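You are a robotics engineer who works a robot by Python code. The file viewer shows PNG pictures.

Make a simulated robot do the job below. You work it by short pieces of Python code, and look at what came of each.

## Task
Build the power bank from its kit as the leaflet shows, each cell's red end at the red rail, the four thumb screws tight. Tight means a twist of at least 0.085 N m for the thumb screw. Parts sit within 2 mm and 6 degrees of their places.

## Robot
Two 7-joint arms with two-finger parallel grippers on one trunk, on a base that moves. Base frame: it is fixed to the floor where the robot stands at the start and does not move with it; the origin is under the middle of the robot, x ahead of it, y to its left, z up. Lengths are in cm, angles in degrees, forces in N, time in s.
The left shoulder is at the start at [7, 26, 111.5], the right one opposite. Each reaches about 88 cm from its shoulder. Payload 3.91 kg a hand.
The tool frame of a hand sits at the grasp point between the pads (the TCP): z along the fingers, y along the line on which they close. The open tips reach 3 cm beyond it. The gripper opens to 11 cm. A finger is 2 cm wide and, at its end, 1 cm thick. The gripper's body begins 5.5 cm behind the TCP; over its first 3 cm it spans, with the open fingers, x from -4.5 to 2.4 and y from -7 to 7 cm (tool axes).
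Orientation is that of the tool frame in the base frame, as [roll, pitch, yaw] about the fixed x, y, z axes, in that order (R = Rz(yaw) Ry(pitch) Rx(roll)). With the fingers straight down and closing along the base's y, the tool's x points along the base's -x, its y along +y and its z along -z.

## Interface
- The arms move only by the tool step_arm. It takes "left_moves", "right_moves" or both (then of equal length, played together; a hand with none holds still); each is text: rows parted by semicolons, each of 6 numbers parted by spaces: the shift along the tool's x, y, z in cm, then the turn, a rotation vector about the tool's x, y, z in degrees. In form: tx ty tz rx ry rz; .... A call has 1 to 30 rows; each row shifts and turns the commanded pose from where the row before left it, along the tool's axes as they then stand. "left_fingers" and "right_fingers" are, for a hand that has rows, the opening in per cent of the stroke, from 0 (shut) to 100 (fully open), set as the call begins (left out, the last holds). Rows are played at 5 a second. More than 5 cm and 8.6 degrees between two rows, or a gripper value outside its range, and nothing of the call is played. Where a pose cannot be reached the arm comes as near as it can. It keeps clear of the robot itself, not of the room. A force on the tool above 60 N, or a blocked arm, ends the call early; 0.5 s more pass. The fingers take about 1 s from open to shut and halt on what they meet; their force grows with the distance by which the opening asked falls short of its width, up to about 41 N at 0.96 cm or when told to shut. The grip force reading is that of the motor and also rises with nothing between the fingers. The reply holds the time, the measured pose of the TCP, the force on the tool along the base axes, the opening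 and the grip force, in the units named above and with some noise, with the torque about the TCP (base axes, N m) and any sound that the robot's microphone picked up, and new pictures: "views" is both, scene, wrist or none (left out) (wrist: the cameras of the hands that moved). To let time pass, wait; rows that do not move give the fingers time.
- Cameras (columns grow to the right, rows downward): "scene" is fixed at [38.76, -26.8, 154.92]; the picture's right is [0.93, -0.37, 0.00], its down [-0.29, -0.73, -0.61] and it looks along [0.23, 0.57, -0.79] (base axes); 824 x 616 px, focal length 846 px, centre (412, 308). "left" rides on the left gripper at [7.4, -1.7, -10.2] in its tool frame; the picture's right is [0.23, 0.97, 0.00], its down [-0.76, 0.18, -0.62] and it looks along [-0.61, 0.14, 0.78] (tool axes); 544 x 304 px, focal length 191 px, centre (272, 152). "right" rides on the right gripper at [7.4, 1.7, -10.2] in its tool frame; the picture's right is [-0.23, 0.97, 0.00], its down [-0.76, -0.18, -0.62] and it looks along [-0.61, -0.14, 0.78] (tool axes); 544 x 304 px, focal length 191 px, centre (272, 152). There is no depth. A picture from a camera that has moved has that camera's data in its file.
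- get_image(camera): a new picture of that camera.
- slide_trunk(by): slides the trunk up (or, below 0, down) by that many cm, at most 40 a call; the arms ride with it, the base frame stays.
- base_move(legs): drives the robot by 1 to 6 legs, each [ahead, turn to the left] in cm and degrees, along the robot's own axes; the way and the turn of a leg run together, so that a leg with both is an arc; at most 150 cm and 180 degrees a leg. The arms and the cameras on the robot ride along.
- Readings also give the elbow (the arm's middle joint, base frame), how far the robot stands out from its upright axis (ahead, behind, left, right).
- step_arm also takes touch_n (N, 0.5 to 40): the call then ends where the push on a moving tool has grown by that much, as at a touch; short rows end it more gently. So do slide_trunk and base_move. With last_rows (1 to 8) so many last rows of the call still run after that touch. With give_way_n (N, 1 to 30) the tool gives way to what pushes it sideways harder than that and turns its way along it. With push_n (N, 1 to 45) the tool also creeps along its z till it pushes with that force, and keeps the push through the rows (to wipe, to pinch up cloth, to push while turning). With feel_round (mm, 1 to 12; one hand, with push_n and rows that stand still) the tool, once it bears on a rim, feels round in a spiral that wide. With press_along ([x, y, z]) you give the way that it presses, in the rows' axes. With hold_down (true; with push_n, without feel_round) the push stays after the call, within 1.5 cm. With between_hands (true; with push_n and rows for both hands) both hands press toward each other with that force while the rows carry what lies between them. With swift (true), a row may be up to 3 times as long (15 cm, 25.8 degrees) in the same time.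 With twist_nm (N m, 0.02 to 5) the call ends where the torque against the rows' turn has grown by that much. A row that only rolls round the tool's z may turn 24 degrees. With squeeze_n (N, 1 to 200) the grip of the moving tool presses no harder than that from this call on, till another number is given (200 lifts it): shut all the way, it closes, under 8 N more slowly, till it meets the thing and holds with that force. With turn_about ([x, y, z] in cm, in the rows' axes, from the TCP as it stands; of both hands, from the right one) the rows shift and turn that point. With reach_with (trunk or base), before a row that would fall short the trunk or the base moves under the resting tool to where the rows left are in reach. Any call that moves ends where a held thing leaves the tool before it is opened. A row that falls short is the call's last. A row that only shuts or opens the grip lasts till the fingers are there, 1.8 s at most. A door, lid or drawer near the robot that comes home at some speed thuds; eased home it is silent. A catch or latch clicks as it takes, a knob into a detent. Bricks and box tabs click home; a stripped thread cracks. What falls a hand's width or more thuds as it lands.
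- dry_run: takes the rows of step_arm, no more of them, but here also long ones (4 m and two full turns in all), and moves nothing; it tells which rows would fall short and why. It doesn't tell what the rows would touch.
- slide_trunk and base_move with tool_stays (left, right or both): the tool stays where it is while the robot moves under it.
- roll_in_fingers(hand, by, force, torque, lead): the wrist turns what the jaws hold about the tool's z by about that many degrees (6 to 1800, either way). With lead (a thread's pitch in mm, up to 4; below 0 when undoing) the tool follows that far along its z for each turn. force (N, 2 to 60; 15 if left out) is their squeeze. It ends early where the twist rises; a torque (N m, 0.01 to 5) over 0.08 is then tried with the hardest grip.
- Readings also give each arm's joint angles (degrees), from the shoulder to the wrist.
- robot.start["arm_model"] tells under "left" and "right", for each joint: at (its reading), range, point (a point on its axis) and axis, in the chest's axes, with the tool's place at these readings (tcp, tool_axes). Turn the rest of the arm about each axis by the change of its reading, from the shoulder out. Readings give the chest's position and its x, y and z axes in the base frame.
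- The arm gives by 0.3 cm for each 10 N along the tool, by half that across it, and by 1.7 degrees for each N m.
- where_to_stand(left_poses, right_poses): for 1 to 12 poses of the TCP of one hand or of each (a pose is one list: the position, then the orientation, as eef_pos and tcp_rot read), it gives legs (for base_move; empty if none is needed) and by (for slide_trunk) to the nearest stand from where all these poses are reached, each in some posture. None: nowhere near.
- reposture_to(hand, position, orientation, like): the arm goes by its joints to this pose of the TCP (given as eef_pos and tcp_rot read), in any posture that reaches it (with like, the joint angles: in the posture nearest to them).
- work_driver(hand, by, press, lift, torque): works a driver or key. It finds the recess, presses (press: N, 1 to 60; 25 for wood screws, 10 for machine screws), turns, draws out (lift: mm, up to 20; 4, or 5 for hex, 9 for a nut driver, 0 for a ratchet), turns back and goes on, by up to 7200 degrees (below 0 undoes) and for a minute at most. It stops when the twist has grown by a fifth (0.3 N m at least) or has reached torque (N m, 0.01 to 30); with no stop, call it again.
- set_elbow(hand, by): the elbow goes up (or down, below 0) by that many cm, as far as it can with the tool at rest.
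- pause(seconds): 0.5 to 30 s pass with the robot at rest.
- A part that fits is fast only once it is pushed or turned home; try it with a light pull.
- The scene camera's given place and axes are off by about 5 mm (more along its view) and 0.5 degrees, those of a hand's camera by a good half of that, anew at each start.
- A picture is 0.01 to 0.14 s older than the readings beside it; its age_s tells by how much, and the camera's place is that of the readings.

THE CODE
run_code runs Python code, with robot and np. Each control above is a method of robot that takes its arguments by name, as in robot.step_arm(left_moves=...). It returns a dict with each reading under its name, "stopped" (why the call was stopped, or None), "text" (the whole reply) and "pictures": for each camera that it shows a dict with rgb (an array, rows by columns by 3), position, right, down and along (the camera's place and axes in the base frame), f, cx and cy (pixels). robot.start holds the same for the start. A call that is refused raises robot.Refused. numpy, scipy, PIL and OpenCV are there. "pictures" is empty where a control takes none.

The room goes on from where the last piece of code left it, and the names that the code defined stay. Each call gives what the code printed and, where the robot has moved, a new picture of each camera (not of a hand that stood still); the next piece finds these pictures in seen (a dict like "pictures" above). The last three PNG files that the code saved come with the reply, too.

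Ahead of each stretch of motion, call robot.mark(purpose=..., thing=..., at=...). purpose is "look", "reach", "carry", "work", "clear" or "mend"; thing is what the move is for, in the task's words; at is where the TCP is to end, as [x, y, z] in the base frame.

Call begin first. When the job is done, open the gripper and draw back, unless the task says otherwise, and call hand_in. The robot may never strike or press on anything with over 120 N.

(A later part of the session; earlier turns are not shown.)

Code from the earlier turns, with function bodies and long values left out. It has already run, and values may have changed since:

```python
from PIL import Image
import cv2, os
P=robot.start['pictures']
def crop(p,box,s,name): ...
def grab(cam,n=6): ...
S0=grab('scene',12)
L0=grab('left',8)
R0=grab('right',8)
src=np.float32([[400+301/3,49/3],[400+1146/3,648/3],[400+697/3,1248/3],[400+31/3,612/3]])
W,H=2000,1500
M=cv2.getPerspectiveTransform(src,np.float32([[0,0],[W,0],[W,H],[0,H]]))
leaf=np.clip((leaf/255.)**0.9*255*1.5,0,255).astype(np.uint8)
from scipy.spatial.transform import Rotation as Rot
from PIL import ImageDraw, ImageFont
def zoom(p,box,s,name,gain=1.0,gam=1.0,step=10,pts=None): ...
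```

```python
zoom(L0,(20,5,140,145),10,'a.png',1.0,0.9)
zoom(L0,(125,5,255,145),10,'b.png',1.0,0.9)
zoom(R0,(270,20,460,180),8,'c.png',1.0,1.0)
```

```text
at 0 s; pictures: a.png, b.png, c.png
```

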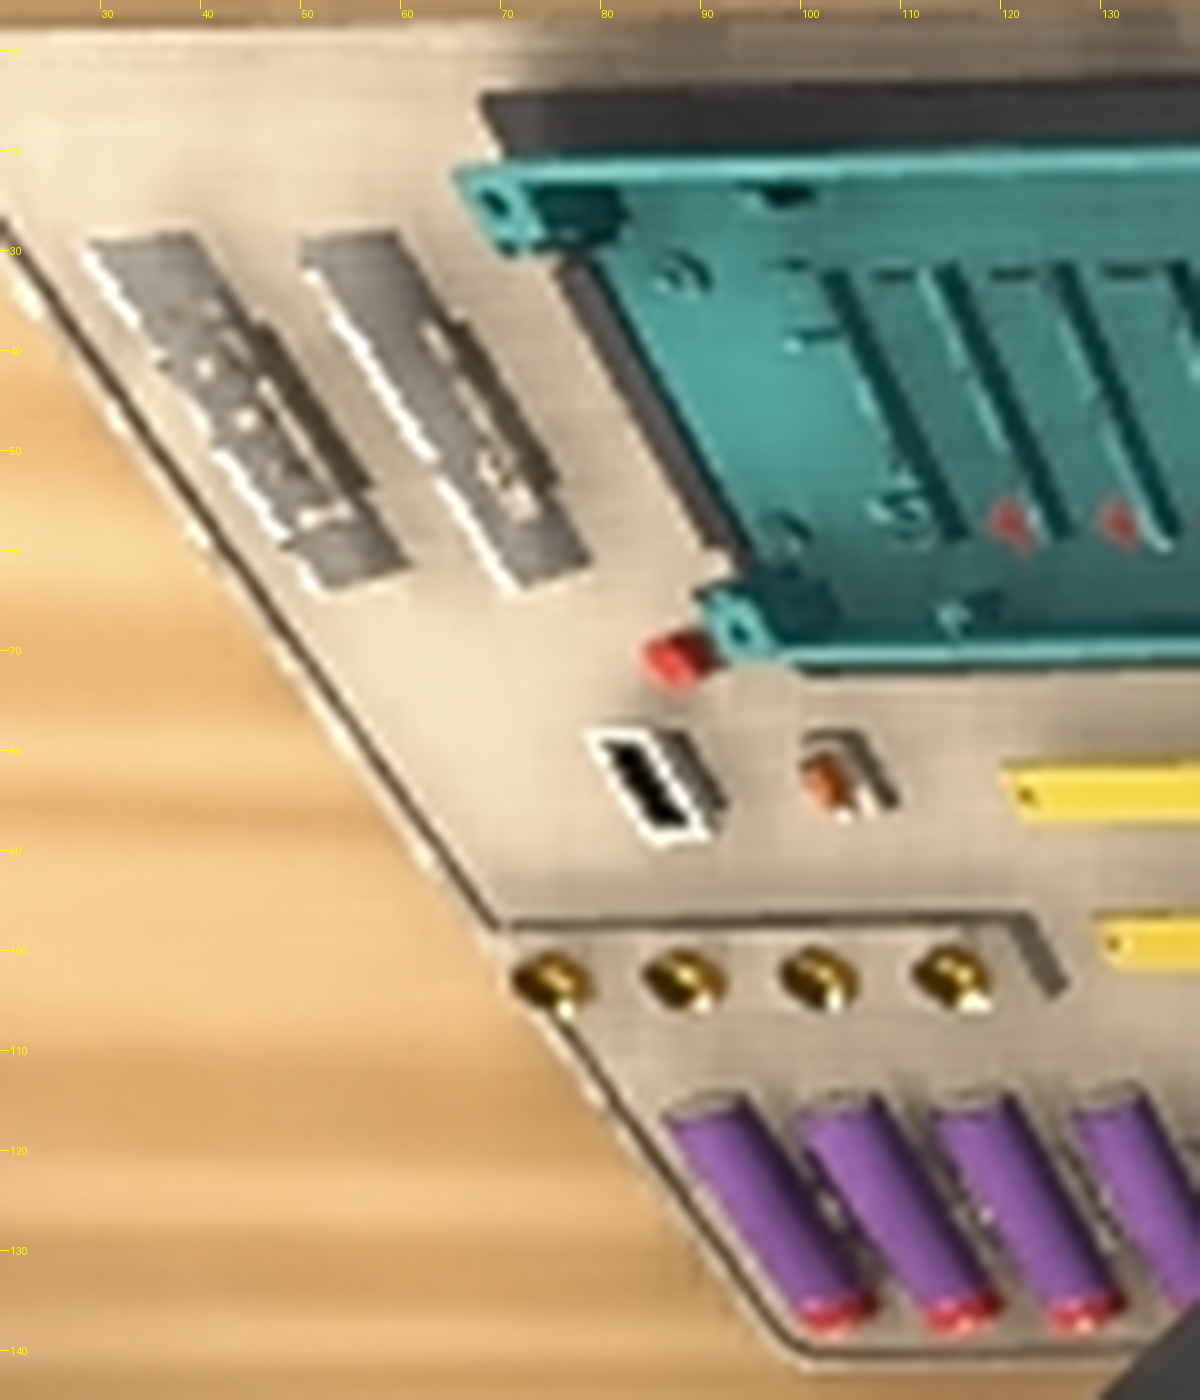

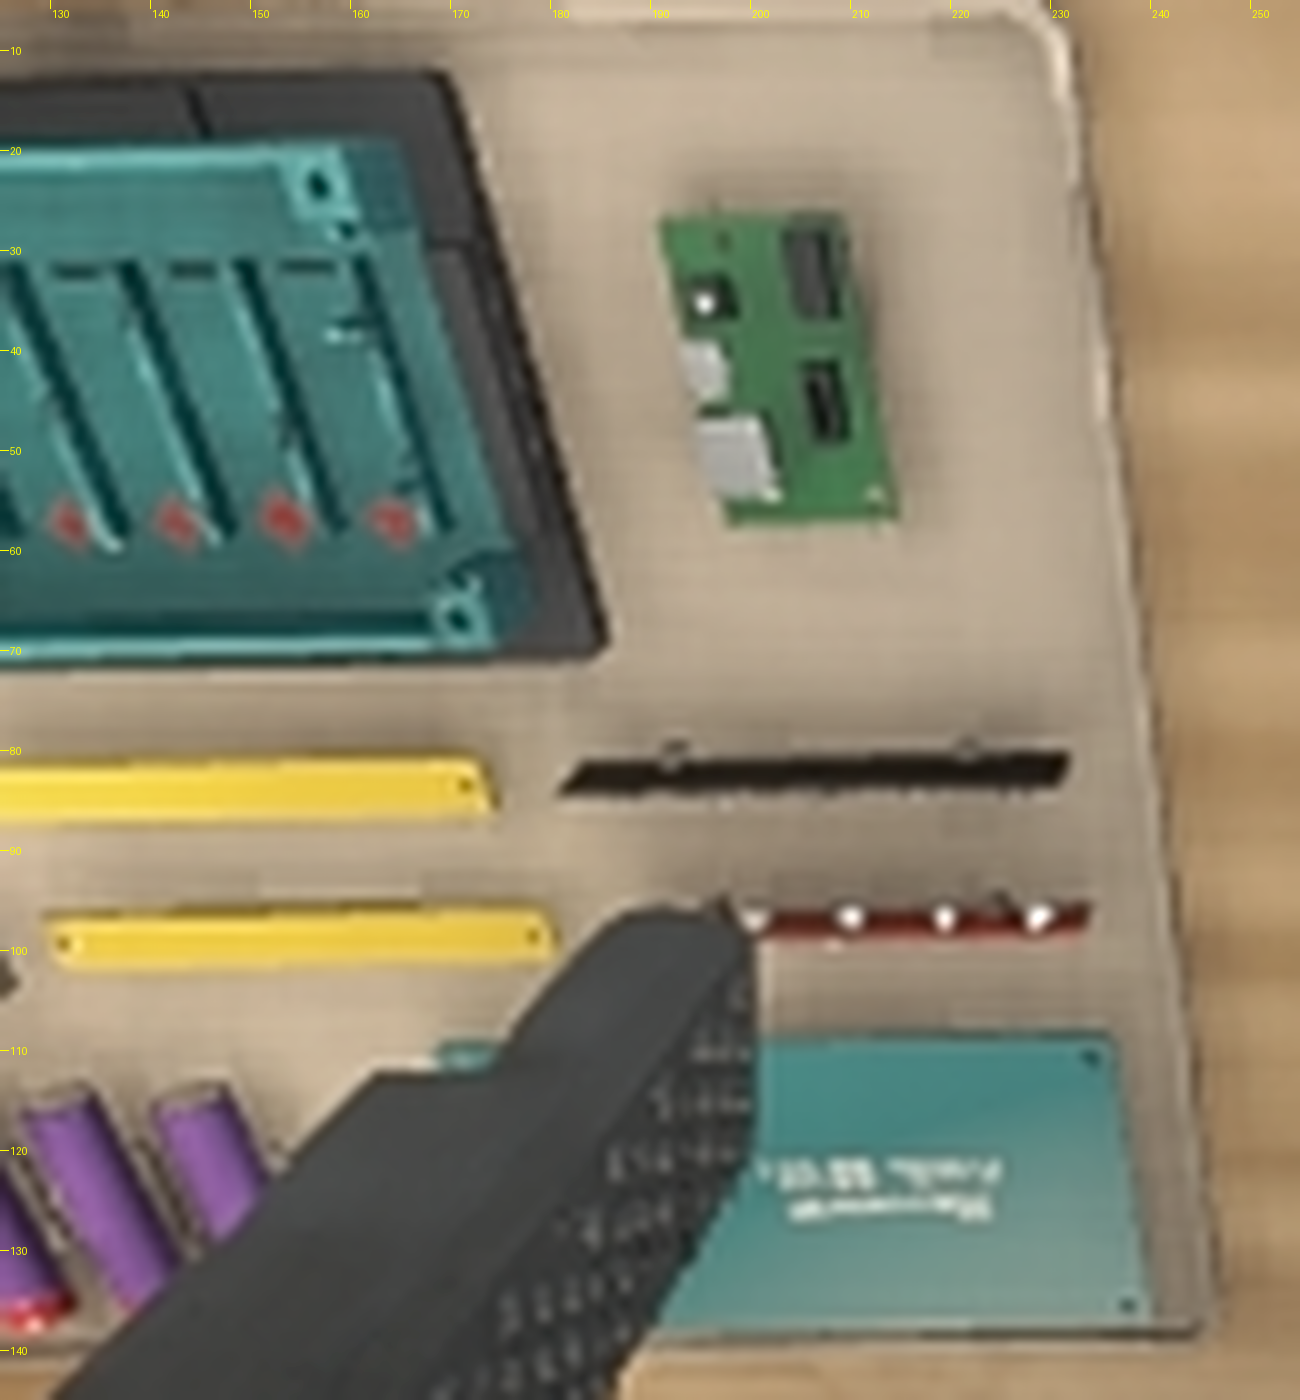

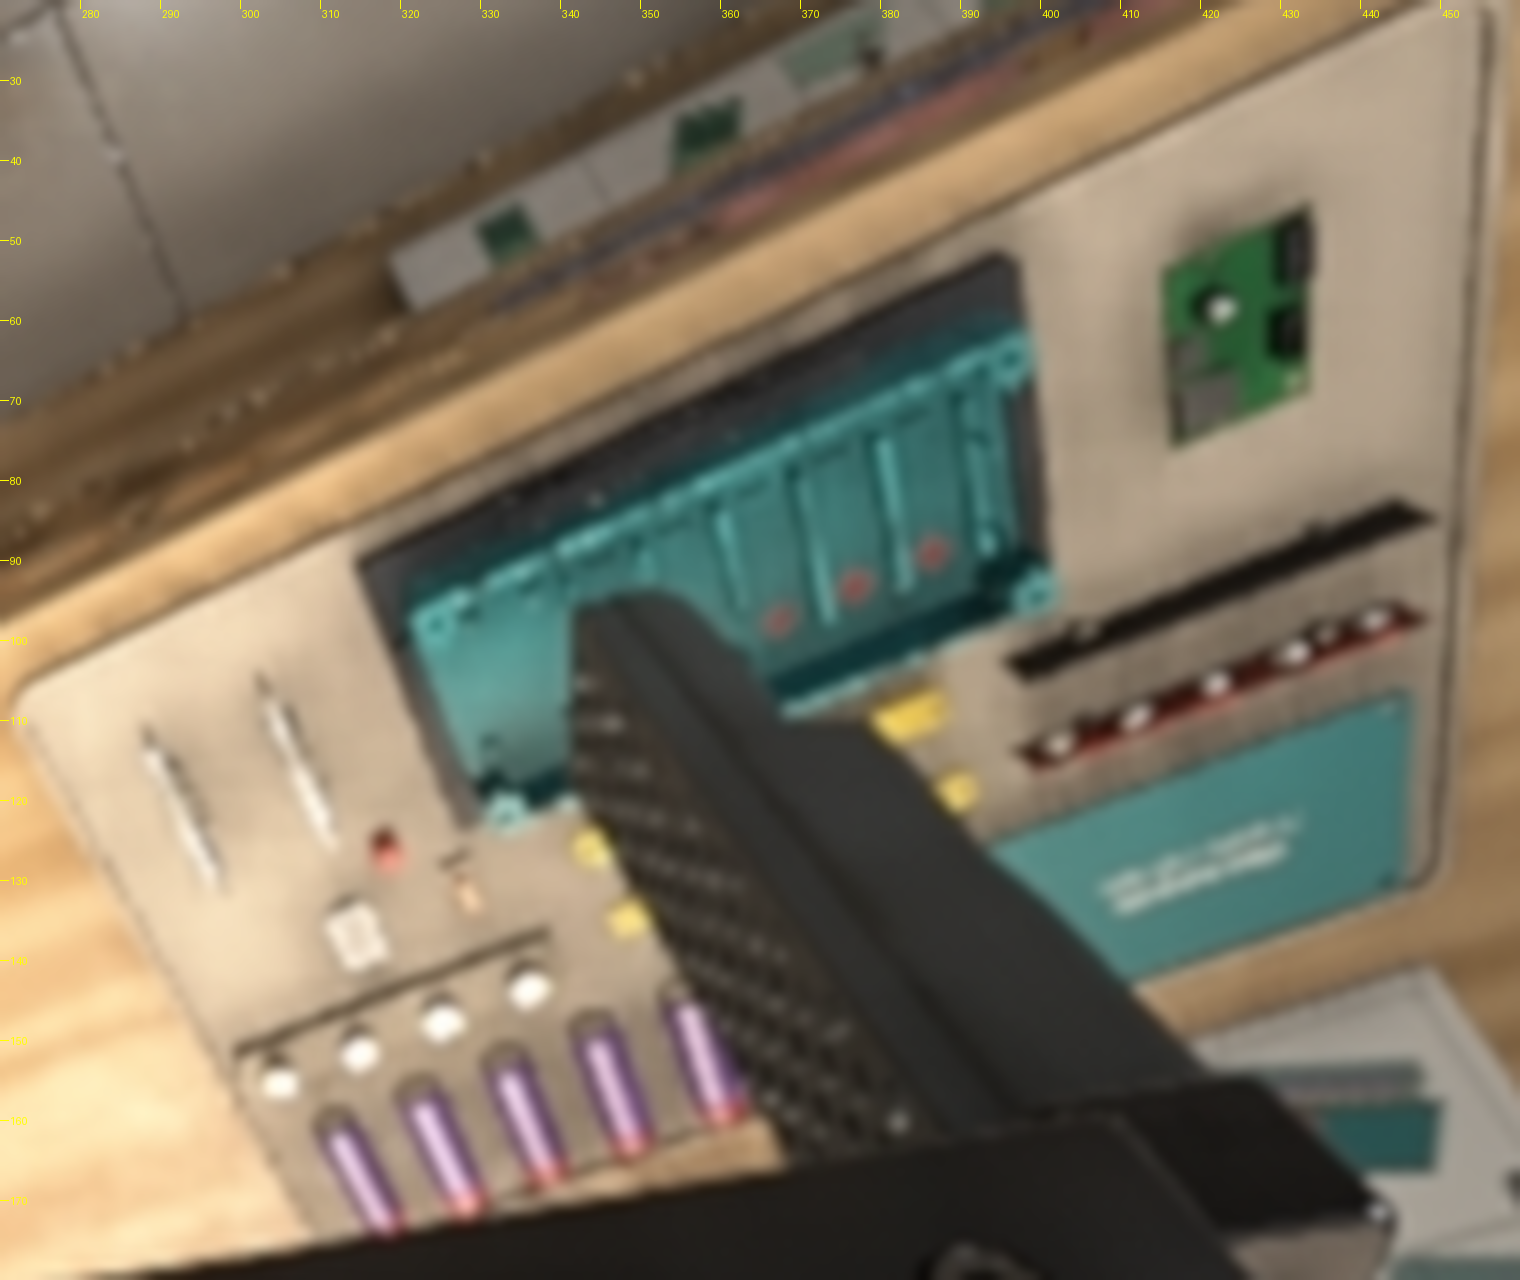

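```python
def camR(p): return np.array([p['right'],p['down'],p['along']],float)
def proj(p,X):
    X=np.atleast_2d(np.array(X,float)); c=(X-p['position'])@camR(p).T
    return np.stack([p['cx']+p['f']*c[:,0]/c[:,2],p['cy']+p['f']*c[:,1]/c[:,2]],1)
def ray(p,uv):
    d=np.array([(uv[0]-p['cx'])/p['f'],(uv[1]-p['cy'])/p['f'],1.0])@camR(p); return d/np.linalg.norm(d)
def onz(p,uv,z):
    d=ray(p,uv); return p['position']+d*(z-p['position'][2])/d[2]
def tri(obs):
    A=np.zeros((3,3));b=np.zeros(3)
    for p,uv in obs:
        d=ray(p,uv);M=np.eye(3)-np.outer(d,d);A+=M;b+=M@p['position']
    X=np.linalg.solve(A,b)
    return X,[np.round(proj(p,X)[0]-uv,1) for p,uv in obs]
OB={
'FL':{'S0':(298.25,340.5),'L0':(170.8,66.9),'R0':(399.5,94.4)},
'NL':{'S0':(240.9,373.1),'L0':(156.8,23.5),'R0':(396.6,64.4)},
'NR':{'S0':(319.4,479.25),'L0':(69.5,25.4),'R0':(324.5,98)},
'FR':{'S0':(379.6,440.25),'L0':(93.9,68.2),'R0':(333.4,121.5)},
'p1':{'S0':(297.25,368),'L0':(164.3,57.1),'R0':(386.5,89.1)},
'p2':{'S0':(308,381.5),'L0':(153.5,57.0),'R0':(376.9,93.25)},
'p3':{'S0':(319,395.25),'L0':(142.8,57.3),'R0':(367.4,97.6)},
'p4':{'S0':(330.4,409.4),'L0':(131.9,57.4)},
'p5':{'S0':(342,423.75),'L0':(121,57.4)},
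's1L':{'S0':(342.25,348.1),'L0':(171.5,83.5)},
's1R':{'S0':(399.5,416.0),'L0':(122.6,84.5)},
's2L':{'S0':(365.6,331.5),'L0':(178.3,98.6)},
'lidNL':{'S0':(205+1120/9,250+28/9),'L0':(234.1,110.7),'R0':(443.6,108.3)},
'bF':{'S0':(205+428/9,250+582/9),'L0':(212.4,54.3),'R0':(431.6,67.5)},
'bN':{'S0':(205+198/9,250+853/9),'L0':(197.3,29.1)},
'stem':{'S0':(205+250/9,250+788/9),'L0':(195.5,35.2),'R0':(422.6,58.5)},
}
IM={'S0':S0,'L0':L0,'R0':R0}
for k,o in OB.items():
    X,e=tri([(IM[c],uv) for c,uv in o.items()]); print(k,X,e)
```

```text
FL [47.777 29.427 78.133] [array([ 1. , -1.8]), array([-0. , -1.3]), array([-0.6,  0.3])]
NL [40.693 27.655 78.042] [array([ 0.9, -2. ]), array([-0. , -1.6]), array([-1. ,  0.5])]
NR [44.663 12.353 78.079] [array([ 0.9, -1.8]), array([-0.1, -0.8]), array([-0.6, -0. ])]
FR [51.688 14.209 78.076] [array([ 0.2, -1.3]), array([ 0.2, -0.8]), array([-0.5,  0.4])]
p1 [46.829 27.386 75.998] [array([ 1.3, -1.9]), array([-0.1, -1.5]), array([-0.6,  0.3])]
p2 [47.366 25.224 76.   ] [array([ 1. , -1.9]), array([-0. , -1.2]), array([-0.6,  0.2])]
p3 [47.952 23.056 76.01 ] [array([ 1.1, -2. ]), array([-0.1, -1.1]), array([-0.6,  0.1])]
p4 [48.532 20.781 75.938] [array([ 1.4, -0.9]), array([-0.3, -1. ])]
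p5 [49.076 18.6   75.961] [array([ 1.1, -0.7]), array([-0.2, -0.8])]
s1L [52.411 28.169 75.704] [array([ 1.2, -1. ]), array([-0.2, -0.9])]
s1R [55.194 17.359 75.695] [array([ 1.1, -0.8]), array([-0.2, -0.7])]
s2L [55.732 29.412 75.717] [array([ 1.4, -1.2]), array([-0.2, -1. ])]
lidNL [55.713 42.654 75.703] [array([ 1.2, -1.7]), array([ 0. , -1.5]), array([-0.3,  0.5])]
bF [44.174 36.927 75.506] [array([ 1.1, -1.4]), array([ 0.1, -1.5]), array([-0.6,  0.5])]
bN [40.38  33.828 75.315] [array([ 2.1, -1.1]), array([-0.2, -1.7])]
stem [41.238 33.836 76.454] [array([ 1.9, -1.9]), array([-0.1, -1.9]), array([-0.6,  0.2])]
at 0 s; pictures: none, as the robot has not moved
```

```python
K={'o':np.array([46.2,20.9,0]),'yaw':14.4}
def KR(): 
    return Rot.from_euler('z',K['yaw'],degrees=True).as_matrix()
def k2w(p): return np.array(p,float)@KR().T+K['o']
def w2k(p): return (np.array(p,float)-K['o'])@KR()
def ortho(p,z,a0,a1,b0,b1,s,name=None,gain=1.0,gam=1.0,grid=1.0,pts=None,lines=False):
    # picture: right = -b, up = +a  (as seen from the robot)
    W=int((b1-b0)*s);H=int((a1-a0)*s)
    bb,aa=np.meshgrid(b1-(np.arange(W)+.5)/s,a1-(np.arange(H)+.5)/s)
    X=k2w(np.stack([aa,bb,np.full_like(aa,z)],-1).reshape(-1,3))
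    uv=proj(p,X).reshape(H,W,2)-0.5
    im=cv2.remap(p['rgb'],uv[...,0].astype(np.float32),uv[...,1].astype(np.float32),cv2.INTER_LANCZOS4)
    im=np.clip((im/255.)**gam*255*gain,0,255).astype(np.uint8)
    I=Image.fromarray(im); d=ImageDraw.Draw(I,'RGBA')
    for b in np.arange(np.ceil(b0/grid)*grid,b1,grid):
        x=(b1-b)*s; d.line([(x,0),(x,H if lines else 8)],fill=(255,255,0,70 if lines else 255)); d.text((x+2,8),'%g'%round(b,2),fill=(255,255,0))
    for a in np.arange(np.ceil(a0/grid)*grid,a1,grid):
        y=(a1-a)*s; d.line([(0,y),(W if lines else 8,y)],fill=(255,255,0,70 if lines else 255)); d.text((10,y-5),'%g'%round(a,2),fill=(255,255,0))
    if pts is not None:
        for q in pts:
            u,v=(b1-q[1])*s,(a1-q[0])*s
            d.line([(u-5,v),(u+5,v)],fill=(255,0,255)); d.line([(u,v-5),(u,v+5)],fill=(255,0,255))
    if name: I.save(name)
    return I
ortho(S0,75.7,-8,26,-22,23,34,'a.png',1.1,0.85,grid=2,lines=True)
ortho(L0,75.7,-8,26,-22,23,34,'b.png',1.0,0.9,grid=2,lines=True)
rs=[robot.get_image(camera='left') for i in range(10)]
print(rs[0].keys()); print(rs[0]['text'])
print(np.array([r['pictures']['left']['position'] for r in rs]))
print(np.array([r['pictures']['left']['along'] for r in rs])*100)
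```

```text
dict_keys(['stopped', 'text', 'taken', 'pictures'])
taken
[[ 33.03  46.94 119.17]
 [ 33.03  46.94 119.17]
 [ 33.03  46.94 119.17]
 [ 33.03  46.94 119.17]
 [ 33.03  46.94 119.17]
 [ 33.03  46.94 119.17]
 [ 33.03  46.94 119.17]
 [ 33.03  46.94 119.17]
 [ 33.03  46.94 119.17]
 [ 33.03  46.94 119.17]]
[[ 60.67  14.15 -78.22]
 [ 60.67  14.15 -78.22]
 [ 60.67  14.15 -78.22]
 [ 60.67  14.15 -78.22]
 [ 60.67  14.15 -78.22]
 [ 60.67  14.15 -78.22]
 [ 60.67  14.15 -78.22]
 [ 60.67  14.15 -78.22]
 [ 60.67  14.15 -78.22]
 [ 60.67  14.15 -78.22]]
at 0 s; pictures: a.png, b.png
```

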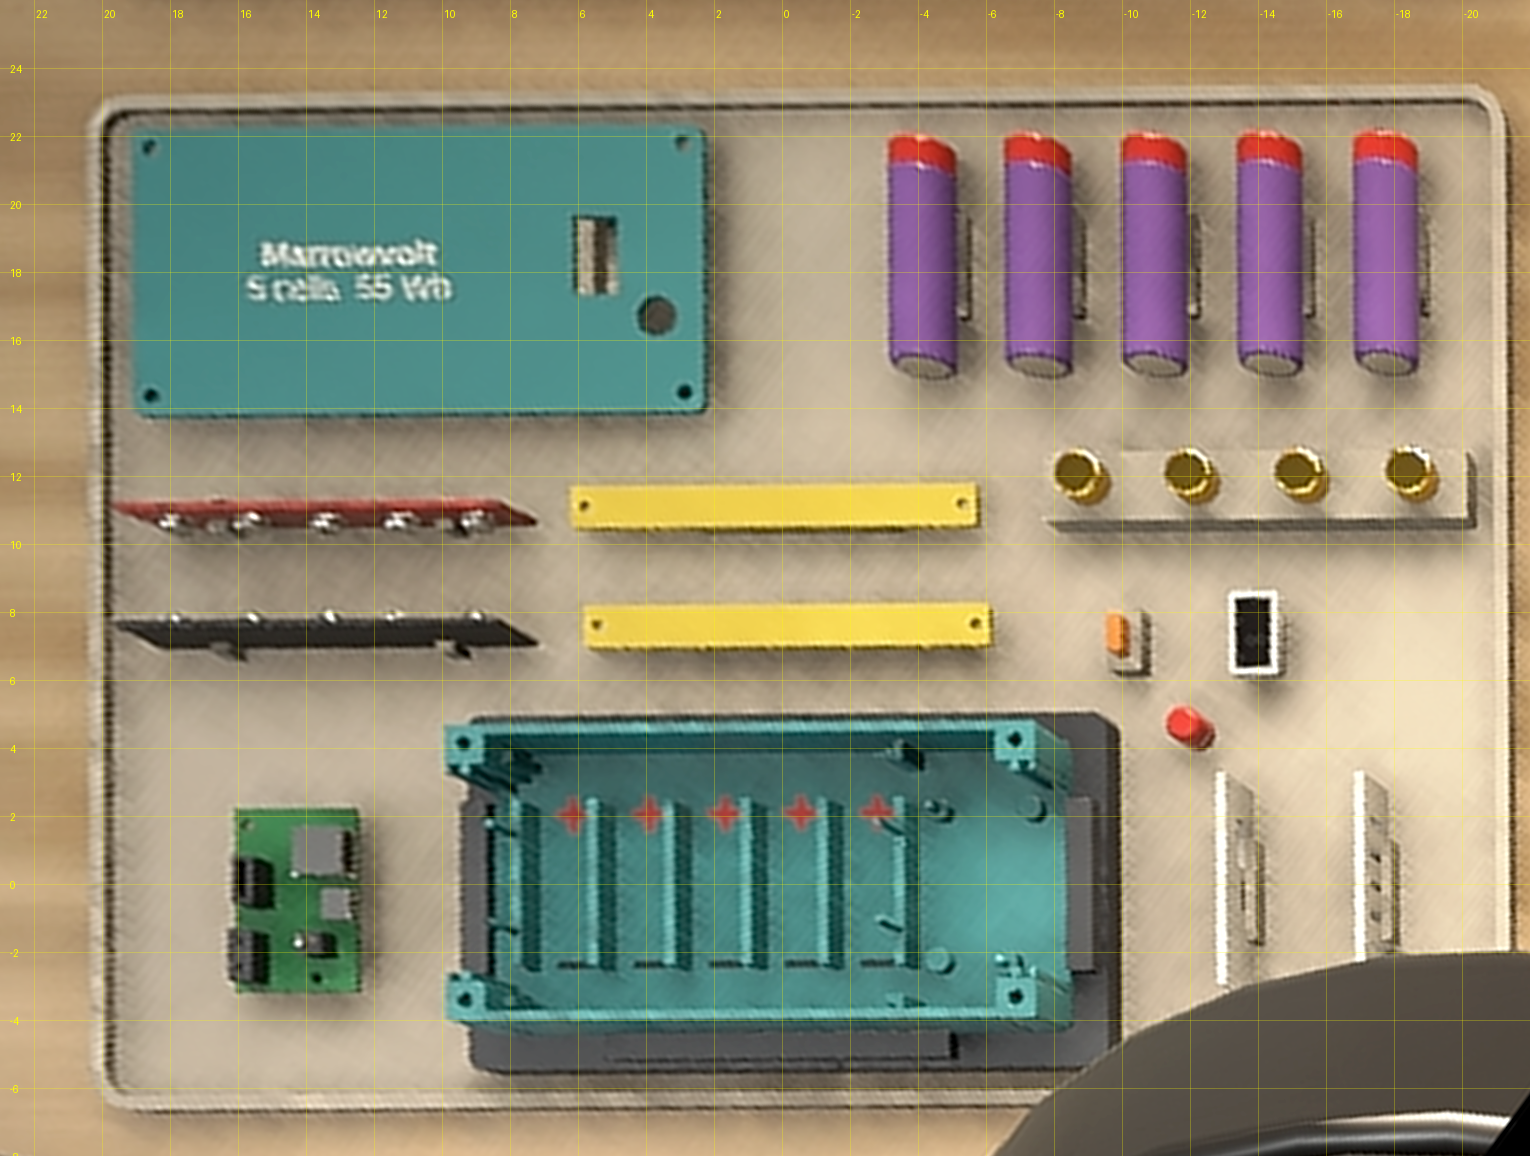

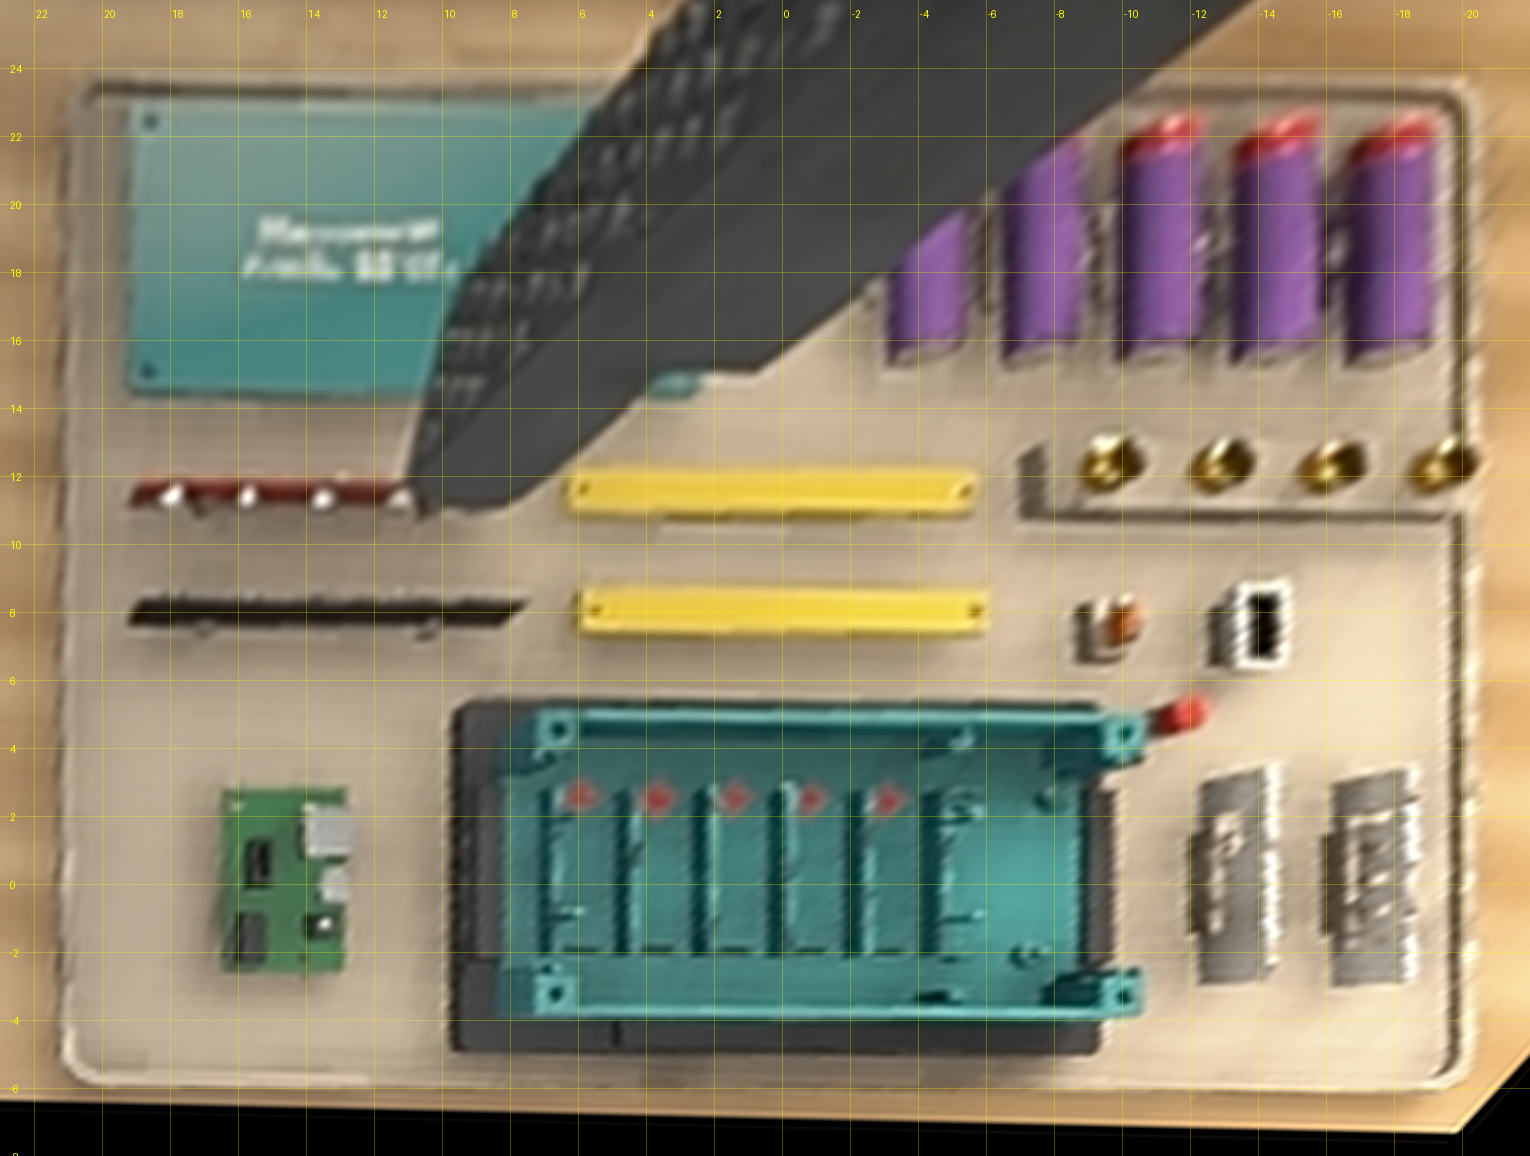

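```python
def Rz(psi): return Rot.from_euler('z',psi,degrees=True).as_matrix()
def Rdown(psi): return Rz(psi)@np.diag([-1.,1,-1])
def rpy2R(r): return Rot.from_euler('xyz',r,degrees=True).as_matrix()
def R2rpy(R): return Rot.from_matrix(R).as_euler('xyz',degrees=True)
CMD={'p':np.array(robot.start['left_eef_pos'],float),'R':Rdown(0)}
def rows_from(poses,p0=None,R0_=None):
    p=CMD['p'] if p0 is None else p0; R=CMD['R'] if R0_ is None else R0_
    out=[]
    for q,Q in poses:
        t=R.T@(q-p); r=Rot.from_matrix(R.T@Q).as_rotvec(degrees=True)
        out.append(' '.join('%.4f'%x for x in list(t)+list(r))); p,R=q,Q
    return '; '.join(out)
PA=K['yaw']-90; PB=K['yaw']
tests={'blackrail':([7.7,13.5,79],PA),'railplace':([-3.6,1.5,81],PA),'cell1':([18.5,-4,78],PB),'cell5':([18.5,-17.5,78],PB),'cellplace':([0,-3,80],PB),
'board':([0,14.5,78],PA),'boardB':([0,14.5,78],PB),'plate':([0,-17.5,79],PB),'lid':([18,10.5,78],PA),'screw':([12,-18.5,79],PA),'screwB':([12,-18.5,79],PB)}
for n,(q,psi) in tests.items():
    r=robot.dry_run(left_moves=rows_from([(k2w([q[0],q[1],92]),Rdown(psi)),(k2w(q),Rdown(psi))]))
    print(n,k2w(q),r['text'][:500])
print(r.keys())
```

```text
blackrail [50.301 35.891 79.   ] every row is in reach
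railplace [42.34  21.458 81.   ] left hand would fall short: row 2 (row 2: joint 1, 2 at its end (1 is at the shoulder); short by 10.8 cm and 0.0 degrees; another posture of the arm reaches the last pose; with reach_with the robot looks for a place from which the rows are in reach)
cell1 [65.114 21.626 78.   ] left hand would fall short: row 1, 2 (row 1: joint 1, 2, 5 at its end (1 is at the shoulder); short by 13.2 cm and 5.0 degrees; another posture of the arm reaches the last pose; with reach_with the robot looks for a place from which the rows are in reach)
cell5 [68.471  8.551 78.   ] left hand would fall short: row 1, 2 (row 1: joint 2, 5 at its end (1 is at the shoulder); short by 26.1 cm and 8.0 degrees; another posture of the arm reaches the last pose; with reach_with the robot looks for a place from which the rows are in reach)
cellplace [46.946 17.994 80.   ] left hand would fall short: row 1, 2 (row 1: joint 7 at its end (1 is at the shoulder); short by 15.4 cm and 6.0 degrees; another posture of the arm reaches the last pose; with reach_with the robot looks for a place from which the rows are in reach)
board [42.594 34.944 78.   ] every row is in reach
boardB [42.594 34.944 78.   ] left hand would fall short: row 1, 2 (row 1: joint 7 at its end (1 is at the shoulder); short by 1.9 cm and 1.0 degrees; another posture of the arm reaches the last pose; with reach_with the robot looks for a place from which the rows are in reach)
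plate [50.552  3.95  79.   ] left hand would fall short: row 1, 2 (row 1: joint 5, 7 at its end (1 is at the shoulder); short by 26.8 cm and 8.0 degrees; another posture of the arm reaches the last pose; with reach_with the robot looks for a place from which the rows are in reach)
lid [61.023 35.547 78.   ] left hand would fall short: row 1, 2 (row 1: joint 1, 2 at its end (1 is at the shoulder); short by 1.0 cm and 2.0 degrees; another posture of the arm reaches the last pose; with reach_with the robot looks for a place from which the rows are in reach)
screw [62.424  5.965 79.   ] left hand would fall short: row 1, 2 (row 1: joint 2, 5 at its end (1 is at the shoulder); short by 24.1 cm and 35.0 degrees; another posture of the arm reaches the last pose; with reach_with the robot looks for a place from which the rows are in reach)
screwB [62.424  5.965 79.   ] left hand would fall short: row 1, 2 (row 1: joint 2, 5 at its end (1 is at the shoulder); short by 24.1 cm and 7.0 degrees; another posture of the arm reaches the last pose; with reach_with the robot looks for a place from which the rows are in reach)
dict_keys(['stopped', 'text', 'left hand would fall short', 'pictures'])
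at 0 s; pictures: scene
```

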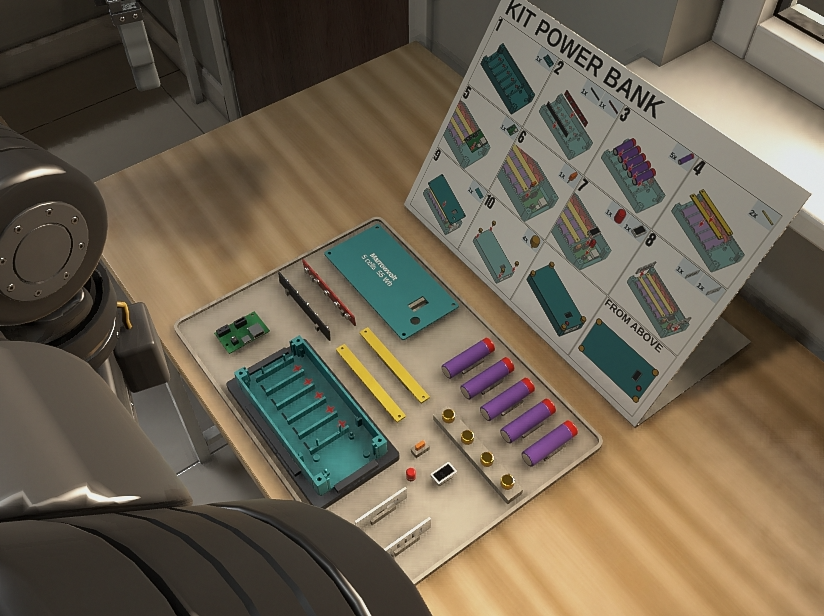

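```python
AM=robot.start['arm_model']
def FK(q,side='left',all_=False):
    m=AM[side]; R=np.eye(3); t=np.zeros(3); pts=[]; axs=[]
    for i in range(7):
        ax=np.array(m['axis'][i]); ax=ax/np.linalg.norm(ax); pt=np.array(m['point'][i])
        pts.append(R@pt+t); axs.append(R@ax)
        Ri=cv2.Rodrigues(ax*np.radians(q[i]-m['at'][i]))[0]
        t=R@(pt-Ri@pt)+t; R=R@Ri
    p=R@np.array(m['tcp'])+t; Q=R@np.array(m['tool_axes']).T
    return (p,Q,np.array(pts),np.array(axs)) if all_ else (p,Q)
def IK(p,Q,q0,side='left',chest=(0,0.1,111.55),center=True,it=150):
    rg=np.array(AM[side]['range']); q=np.array(q0,float); p=np.array(p)-chest
    for k in range(it):
        pp,QQ,pts,axs=FK(q,side,True)
        e=np.r_[(p-pp)/30,Rot.from_matrix(Q@QQ.T).as_rotvec()]
        J=np.r_[np.cross(axs,pp-pts).T/30,axs.T]
        Ji=J.T@np.linalg.inv(J@J.T+1e-4*np.eye(6))
        dq=Ji@e
        if center and k<it-10:
            lo=np.maximum(q-rg[:,0],1);hi=np.maximum(rg[:,1]-q,1)
            g=(np.exp(-lo/12)-np.exp(-hi/12)); 
            dq+=(np.eye(7)-np.linalg.pinv(J)@J)@g*0.3
        n=np.abs(dq).max()
        if n>0.15: dq*=0.15/n
        q=np.clip(q+np.degrees(dq),rg[:,0],rg[:,1])
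    return q,np.linalg.norm(e),np.minimum(q-rg[:,0],rg[:,1]-q).min(),pts[3]+chest
rng=np.random.default_rng(0)
rg=np.array(AM['left']['range'])
for dz in (0,-12):
  for psi in (PA,PB):
    sols=[]
    for i in range(25):
        q,e,m,el=IK(k2w([3,0,81]),Rdown(psi),rng.uniform(rg[:,0],rg[:,1]),chest=(0,.1,111.55+dz))
        if e<1e-3 and not any(np.abs(q-s[0]).max()<15 for s in sols): sols.append((q,m,el))
    print(dz,psi)
    for s in sols: print('  ',s[0].round(0),round(s[1]),s[2].round(0))
```

```text
0 -75.6
   [ 104.   27. -122.  109.  -62.    4.   94.] 22 [ 41.  41. 119.]
0 14.4
-12 -75.6
   [ 122.   27. -124.  113.  -63.   19.   97.] 21 [ 38.  41. 116.]
-12 14.4
   [ 126.   24. -131.  114.  -55.   20. -172.] 0 [ 37.  40. 119.]
at 0 s; pictures: none, as the robot has not moved
```

```python
A=w2k(onz(S0,(404.3,207),74.3));B=w2k(onz(S0,(636.5,427),74.3));print(A,B, w2k(onz(S0,(750,341),74.3)))
for z in range(85,110,3): print(z,w2k(onz(S0,(811,194),z)))
T={'rail':[7.7,13.5,78.5],'railpl':[-3.6,1.5,80],'cell1':[18.5,-4,78],'cell5':[18.5,-17.5,78],'cellplR':[0,-3,80],'cellplL':[0,6,80],'board':[0,14.5,78],'plate':[0,-17.5,79],'lid':[18,10.5,78],'screw':[12,-18.5,79],'NR':[-3.6,-8,82],'NL':[-3.6,8,82]}
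def best(side,p,Q,chest,n=8,seeds=[]):
    rg=np.array(AM[side]['range']);out=[]
    for q0 in seeds+[rng.uniform(rg[:,0],rg[:,1]) for i in range(n)]:
        q,e,m,el=IK(p,Q,q0,side,chest,it=70)
        if e<2e-3: out.append((m,q,el))
    return max(out,key=lambda s:s[0]) if out else None
import time;t=time.time()
for dz in (0,-12):
  for psi in (PA,PB-180):
    print(dz,psi)
    for n,q in T.items():
        b=best('left',k2w(q),Rdown(psi),(0,.1,111.55+dz),2,[[104,27,-122,109,-62,4,94]])
        print('  ',n,None if b is None else (round(b[0]),b[1].round(0),b[2].round(0)))
print(time.time()-t)
```

```text
[27.438 20.661 74.3  ] [ 28.127 -21.409  74.3  ] [ 47.19  -21.118  74.3  ]
85 [ 60.888 -14.444  85.   ]
88 [ 57.457 -15.728  88.   ]
91 [ 54.026 -17.011  91.   ]
94 [ 50.596 -18.294  94.   ]
97 [ 47.165 -19.577  97.   ]
100 [ 43.734 -20.86  100.   ]
103 [ 40.304 -22.143 103.   ]
106 [ 36.873 -23.427 106.   ]
109 [ 33.443 -24.71  109.   ]
0 -75.6
   rail (20, array([ 101.,   45., -122.,  102.,  -64.,    2.,   70.]), array([ 35.,  51., 115.]))
   railpl (20, array([ 103.,   29., -123.,  124.,  -62.,   -4.,  105.]), array([ 41.,  42., 118.]))
   cell1 (20, array([  95.,   12., -124.,   58.,  -64.,   21.,   64.]), array([ 45.,  31., 113.]))
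   cell5 (8, array([  58.,  -15.,  -17.,   41.,   33., -102.,  -87.]), array([39., 16., 95.]))
   cellplR (23, array([ 103.,   22., -122.,  113.,  -61.,    1.,  102.]), array([ 42.,  38., 118.]))
   cellplL (21, array([ 103.,   37., -123.,  119.,  -63.,   -2.,   93.]), array([ 38.,  47., 117.]))
   board (19, array([ 101.,   51., -123.,  120.,  -65.,   -6.,   80.]), array([ 33.,  54., 115.]))
   plate (24, array([ 100.,    1., -120.,   92.,  -60.,    9.,  105.]), array([ 45.,  24., 117.]))
   lid (20, array([  97.,   32., -123.,   72.,  -64.,   14.,   56.]), array([ 41.,  44., 114.]))
   screw (18, array([  96.,   -5., -124.,   56.,  -63.,   23.,   79.]), array([ 44.,  20., 113.]))
   NR (25, array([ 106.,   14., -121.,  115.,  -59.,    3.,  112.]), array([ 43.,  33., 120.]))
   NL (15, array([ 107.,   40., -124.,  129.,  -64.,   -4.,   99.]), array([ 37.,  48., 119.]))
0 -165.6
   rail (20, array([ 101.,   45., -122.,  102.,  -64.,    2.,  -20.]), array([ 35.,  51., 115.]))
   railpl (20, array([ 103.,   29., -123.,  124.,  -62.,   -4.,   15.]), array([ 41.,  42., 118.]))
   cell1 (20, array([  95.,   12., -124.,   58.,  -64.,   21.,  -26.]), array([ 45.,  31., 113.]))
   cell5 (0, array([ 88., -16., 147.,  23.,  57.,  50.,  81.]), array([ 44.,  17., 108.]))
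   cellplR (23, array([ 103.,   22., -122.,  113.,  -61.,    1.,   12.]), array([ 42.,  38., 118.]))
   cellplL (21, array([ 103.,   37., -123.,  119.,  -63.,   -2.,    3.]), array([ 38.,  47., 117.]))
   board (19, array([ 101.,   51., -123.,  120.,  -65.,   -6.,  -10.]), array([ 33.,  54., 115.]))
   plate (24, array([ 100.,    1., -120.,   92.,  -60.,    9.,   15.]), array([ 45.,  24., 117.]))
   lid (20, array([  97.,   32., -123.,   72.,  -64.,   14.,  -34.]), array([ 41.,  44., 114.]))
   screw (18, array([  95.,   -5., -123.,   56.,  -64.,   23.,  -11.]), array([ 44.,  20., 113.]))
   NR (25, array([ 106.,   14., -121.,  115.,  -59.,    3.,   22.]), array([ 43.,  33., 120.]))
   NL (15, array([ 107.,   40., -124.,  129.,  -64.,   -4.,    9.]), array([ 37.,  48., 119.]))
-12 -75.6
   rail (15, array([ 120.,   44., -128.,  107.,  -69.,   15.,   74.]), array([ 33.,  51., 112.]))
   railpl (15, array([ 123.,   29., -122.,  129.,  -61.,   13.,  109.]), array([ 37.,  42., 117.]))
   cell1 (18, array([ 109.,   12., -129.,   65.,  -66.,   31.,   67.]), array([ 43.,  32., 110.]))
   cell5 (3, array([ 104.,  -13., -144.,   37.,  -61.,   53.,   71.]), array([ 43.,  16., 106.]))
   cellplR (23, array([ 121.,   23., -122.,  117.,  -61.,   17.,  105.]), array([ 39.,  38., 116.]))
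   cellplL (19, array([ 123.,   37., -124.,  124.,  -65.,   14.,   97.]), array([ 35.,  47., 115.]))
   board (15, array([ 123.,   50., -127.,  126.,  -69.,   10.,   85.]), array([ 30.,  54., 112.]))
   plate (25, array([ 116.,    2., -119.,   97.,  -59.,   23.,  109.]), array([ 42.,  25., 115.]))
   lid (16, array([ 112.,   31., -129.,   77.,  -68.,   25.,   58.]), array([ 39.,  44., 111.]))
   screw (19, array([ 110.,   -4., -127.,   63.,  -64.,   35.,   83.]), array([ 43.,  21., 111.]))
   NR (25, array([ 123.,   15., -119.,  119.,  -58.,   20.,  115.]), array([ 39.,  33., 119.]))
   NL (11, array([ 128.,   40., -124.,  133.,  -65.,   15.,  102.]), array([ 32.,  48., 117.]))
-12 -165.6
   rail (15, array([ 120.,   44., -128.,  107.,  -69.,   15.,  -16.]), array([ 33.,  51., 112.]))
   railpl (15, array([ 123.,   29., -122.,  129.,  -61.,   13.,   19.]), array([ 37.,  42., 117.]))
   cell1 (18, array([ 109.,   12., -129.,   65.,  -66.,   31.,  -23.]), array([ 43.,  32., 110.]))
   cell5 (3, array([ 104.,  -13., -144.,   37.,  -61.,   53.,  -19.]), array([ 43.,  16., 106.]))
   cellplR (23, array([ 121.,   23., -122.,  117.,  -61.,   17.,   15.]), array([ 39.,  38., 116.]))
   cellplL (19, array([ 123.,   37., -124.,  124.,  -65.,   14.,    7.]), array([ 35.,  47., 115.]))
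   board (15, array([ 123.,   50., -127.,  126.,  -69.,   10.,   -5.]), array([ 30.,  54., 112.]))
   plate (25, array([ 116.,    2., -119.,   97.,  -59.,   23.,   19.]), array([ 42.,  25., 115.]))
   lid (16, array([ 112.,   31., -129.,   77.,  -68.,   25.,  -32.]), array([ 39.,  44., 111.]))
   screw (19, array([ 110.,   -4., -127.,   63.,  -64.,   35.,   -7.]), array([ 43.,  21., 111.]))
   NR (25, array([ 123.,   15., -119.,  119.,  -58.,   20.,   25.]), array([ 39.,  33., 119.]))
   NL (11, array([ 128.,   40., -124.,  133.,  -65.,   15.,   12.]), array([ 32.,  48., 117.]))
5.313646078109741
at 0 s; pictures: none, as the robot has not moved
```

```python
tgt=k2w([7.7,13.0,90]); q1,e,m,el=IK(tgt,Rdown(PA),[101,45,-122,102,-64,2,70],it=200); print(q1,e,m,el,tgt,R2rpy(Rdown(PA)))
q0=np.array(AM['left']['at'])
for s in np.linspace(0,1,11):
    p,Q,pts,_=FK(q0+(q1-q0)*s,'left',True); print(round(s,1),(p+[0,.1,111.55]).round(0),Q[:,2].round(2),(pts[3]+[0,0,111.55]).round(0))
q,e,m,el=IK(k2w([18.5,-17.5,78]),Rdown(PB-180),[95,-5,-124,50,-63,23,-11],it=200);print(q,e,m,el)
zoom(L0,(140,80,420,240),5,'a.png',1.6,0.7)
```

```text
[ 119.034   43.568 -127.514  107.35   -68.14    14.847   74.181] 1.2057731263349381e-15 15.860310343860078 [ 33.363  50.385 124.059] [50.425 35.406 90.   ] [180.    0.  104.4]
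0.0 [ 40.  49. 109.] [ 0.  0. -1.] [ 15.  52. 138.]
0.1 [ 37.  55. 107.] [ 0.08 -0.1  -0.99] [ 10.  57. 134.]
0.2 [ 34.  57. 102.] [ 0.13 -0.22 -0.97] [  6.  60. 128.]
0.3 [34. 56. 96.] [ 0.16 -0.35 -0.92] [  5.  63. 122.]
0.4 [35. 53. 91.] [ 0.15 -0.46 -0.87] [  6.  64. 116.]
0.5 [38. 48. 87.] [ 0.1  -0.54 -0.83] [ 10.  64. 111.]
0.6 [40. 42. 85.] [ 0.03 -0.57 -0.82] [ 16.  63. 109.]
0.7 [43. 38. 84.] [-0.04 -0.53 -0.85] [ 22.  61. 109.]
0.8 [46. 34. 85.] [-0.09 -0.42 -0.91] [ 28.  58. 112.]
0.9 [48. 34. 86.] [-0.07 -0.23 -0.97] [ 32.  54. 117.]
1.0 [50. 35. 90.] [-0. -0. -1.] [ 33.  50. 124.]
[  90.172  -14.188 -147.      28.184  -53.329   48.352  -16.406] 0.019443562142816038 0.0 [ 43.278  15.177 109.091]
at 0 s; pictures: a.png
```

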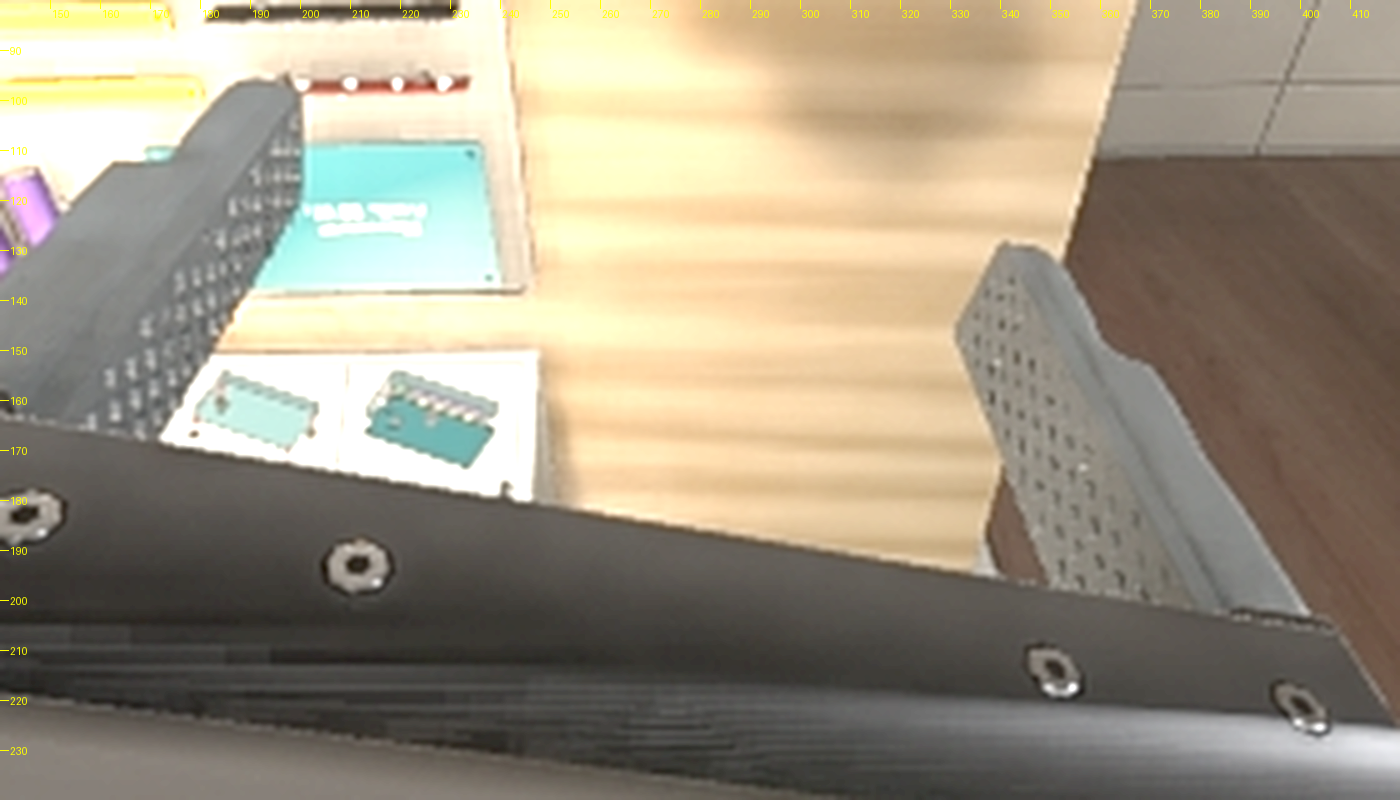

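```python
tgt=k2w([7.7,12.0,97]); q1,e,m,el=IK(tgt,Rdown(PA),[119,44,-127,107,-68,15,74],it=200); print(q1,e,m)
print([ (FK(q0+(q1-q0)*s)[0]+[0,.1,111.55]).round(0) for s in np.linspace(0,1,11)])
robot.mark(purpose='reach',thing='black rail',at=[float(x) for x in k2w([7.7,13.4,79])])
r=robot.reposture_to(hand='left',position=[float(x) for x in tgt],orientation=[180,0,104.4],like=[float(x) for x in q1])
print(r['text'])
CMD['p']=tgt.copy();CMD['R']=Rdown(PA)
L1=grab('left',8);S1=grab('scene',8);IM['L1']=L1;IM['S1']=S1
print(tgt,L1['position'],(L1['position']-np.array(r['left_eef_pos']))@rpy2R(r['left_tcp_rot']),camR(L1)@rpy2R(r['left_tcp_rot']))
print(camR(L0)@Rdown(0))
zoom(L1,(100,0,440,200),4,'a.png',1.0,0.9)
```

```text
[ 128.966   40.36  -129.831  106.649  -69.844   23.969   74.695] 7.19115941718496e-16 14.1560119526456
[array([ 40.,  49., 109.]), array([ 36.,  54., 107.]), array([ 34.,  57., 102.]), array([34., 55., 97.]), array([36., 52., 92.]), array([39., 46., 89.]), array([42., 40., 88.]), array([44., 35., 88.]), array([47., 32., 90.]), array([49., 32., 92.]), array([51., 34., 97.])]
time_s: 5.4
left_eef_pos: [50.66, 34.41, 96.89]
left_tcp_rot: [179.9, 0.1, 104.4]
left_contact_force: [0.9, -0.6, 0.8]
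left_torque: [0.02, 0.03, 0.05]
left_width: 11.0
left_grasp_force: 0.1
left_joint angles: [128.6, 40.9, -128.7, 106.7, -70.9, 23.6, 74.5]
left_elbow: [31.76, 49.02, 128.63]
right_eef_pos: [31.59, 2.88, 111.1]
right_tcp_rot: [-179.9, 0.0, 180.0]
right_contact_force: [-0.4, 0.5, -0.1]
right_torque: [0.02, -0.02, 0.01]
right_width: 10.99
right_grasp_force: 0.1
right_joint angles: [131.7, -1.6, -79.3, 112.0, -79.5, 41.5, -148.4]
right_elbow: [34.81, -21.79, 137.03]
trunk travel left (down, up): [-62.5, 31.5]
robot x, y, heading: [-0.17, -0.1, -0.1]
stands out: [57.7, 28.4, 57.2, 32.3]
chest position: [0.03, 0.11, 111.55]
chest axes: [[1.0, 0.0, -0.0002], [0.0, 1.0, -0.0003], [0.0002, 0.0003, 1.0]]
[50.674 34.438 97.   ] [ 47.13  40.89 107.19] [  7.136  -1.79  -10.316] [[ 0.228  0.974 -0.001]
 [-0.763  0.178 -0.621]
 [-0.605  0.142  0.784]]
[[ 0.227  0.974 -0.001]
 [-0.762  0.177 -0.623]
 [-0.607  0.141  0.782]]
at 5 s; pictures: scene, left, a.png
```

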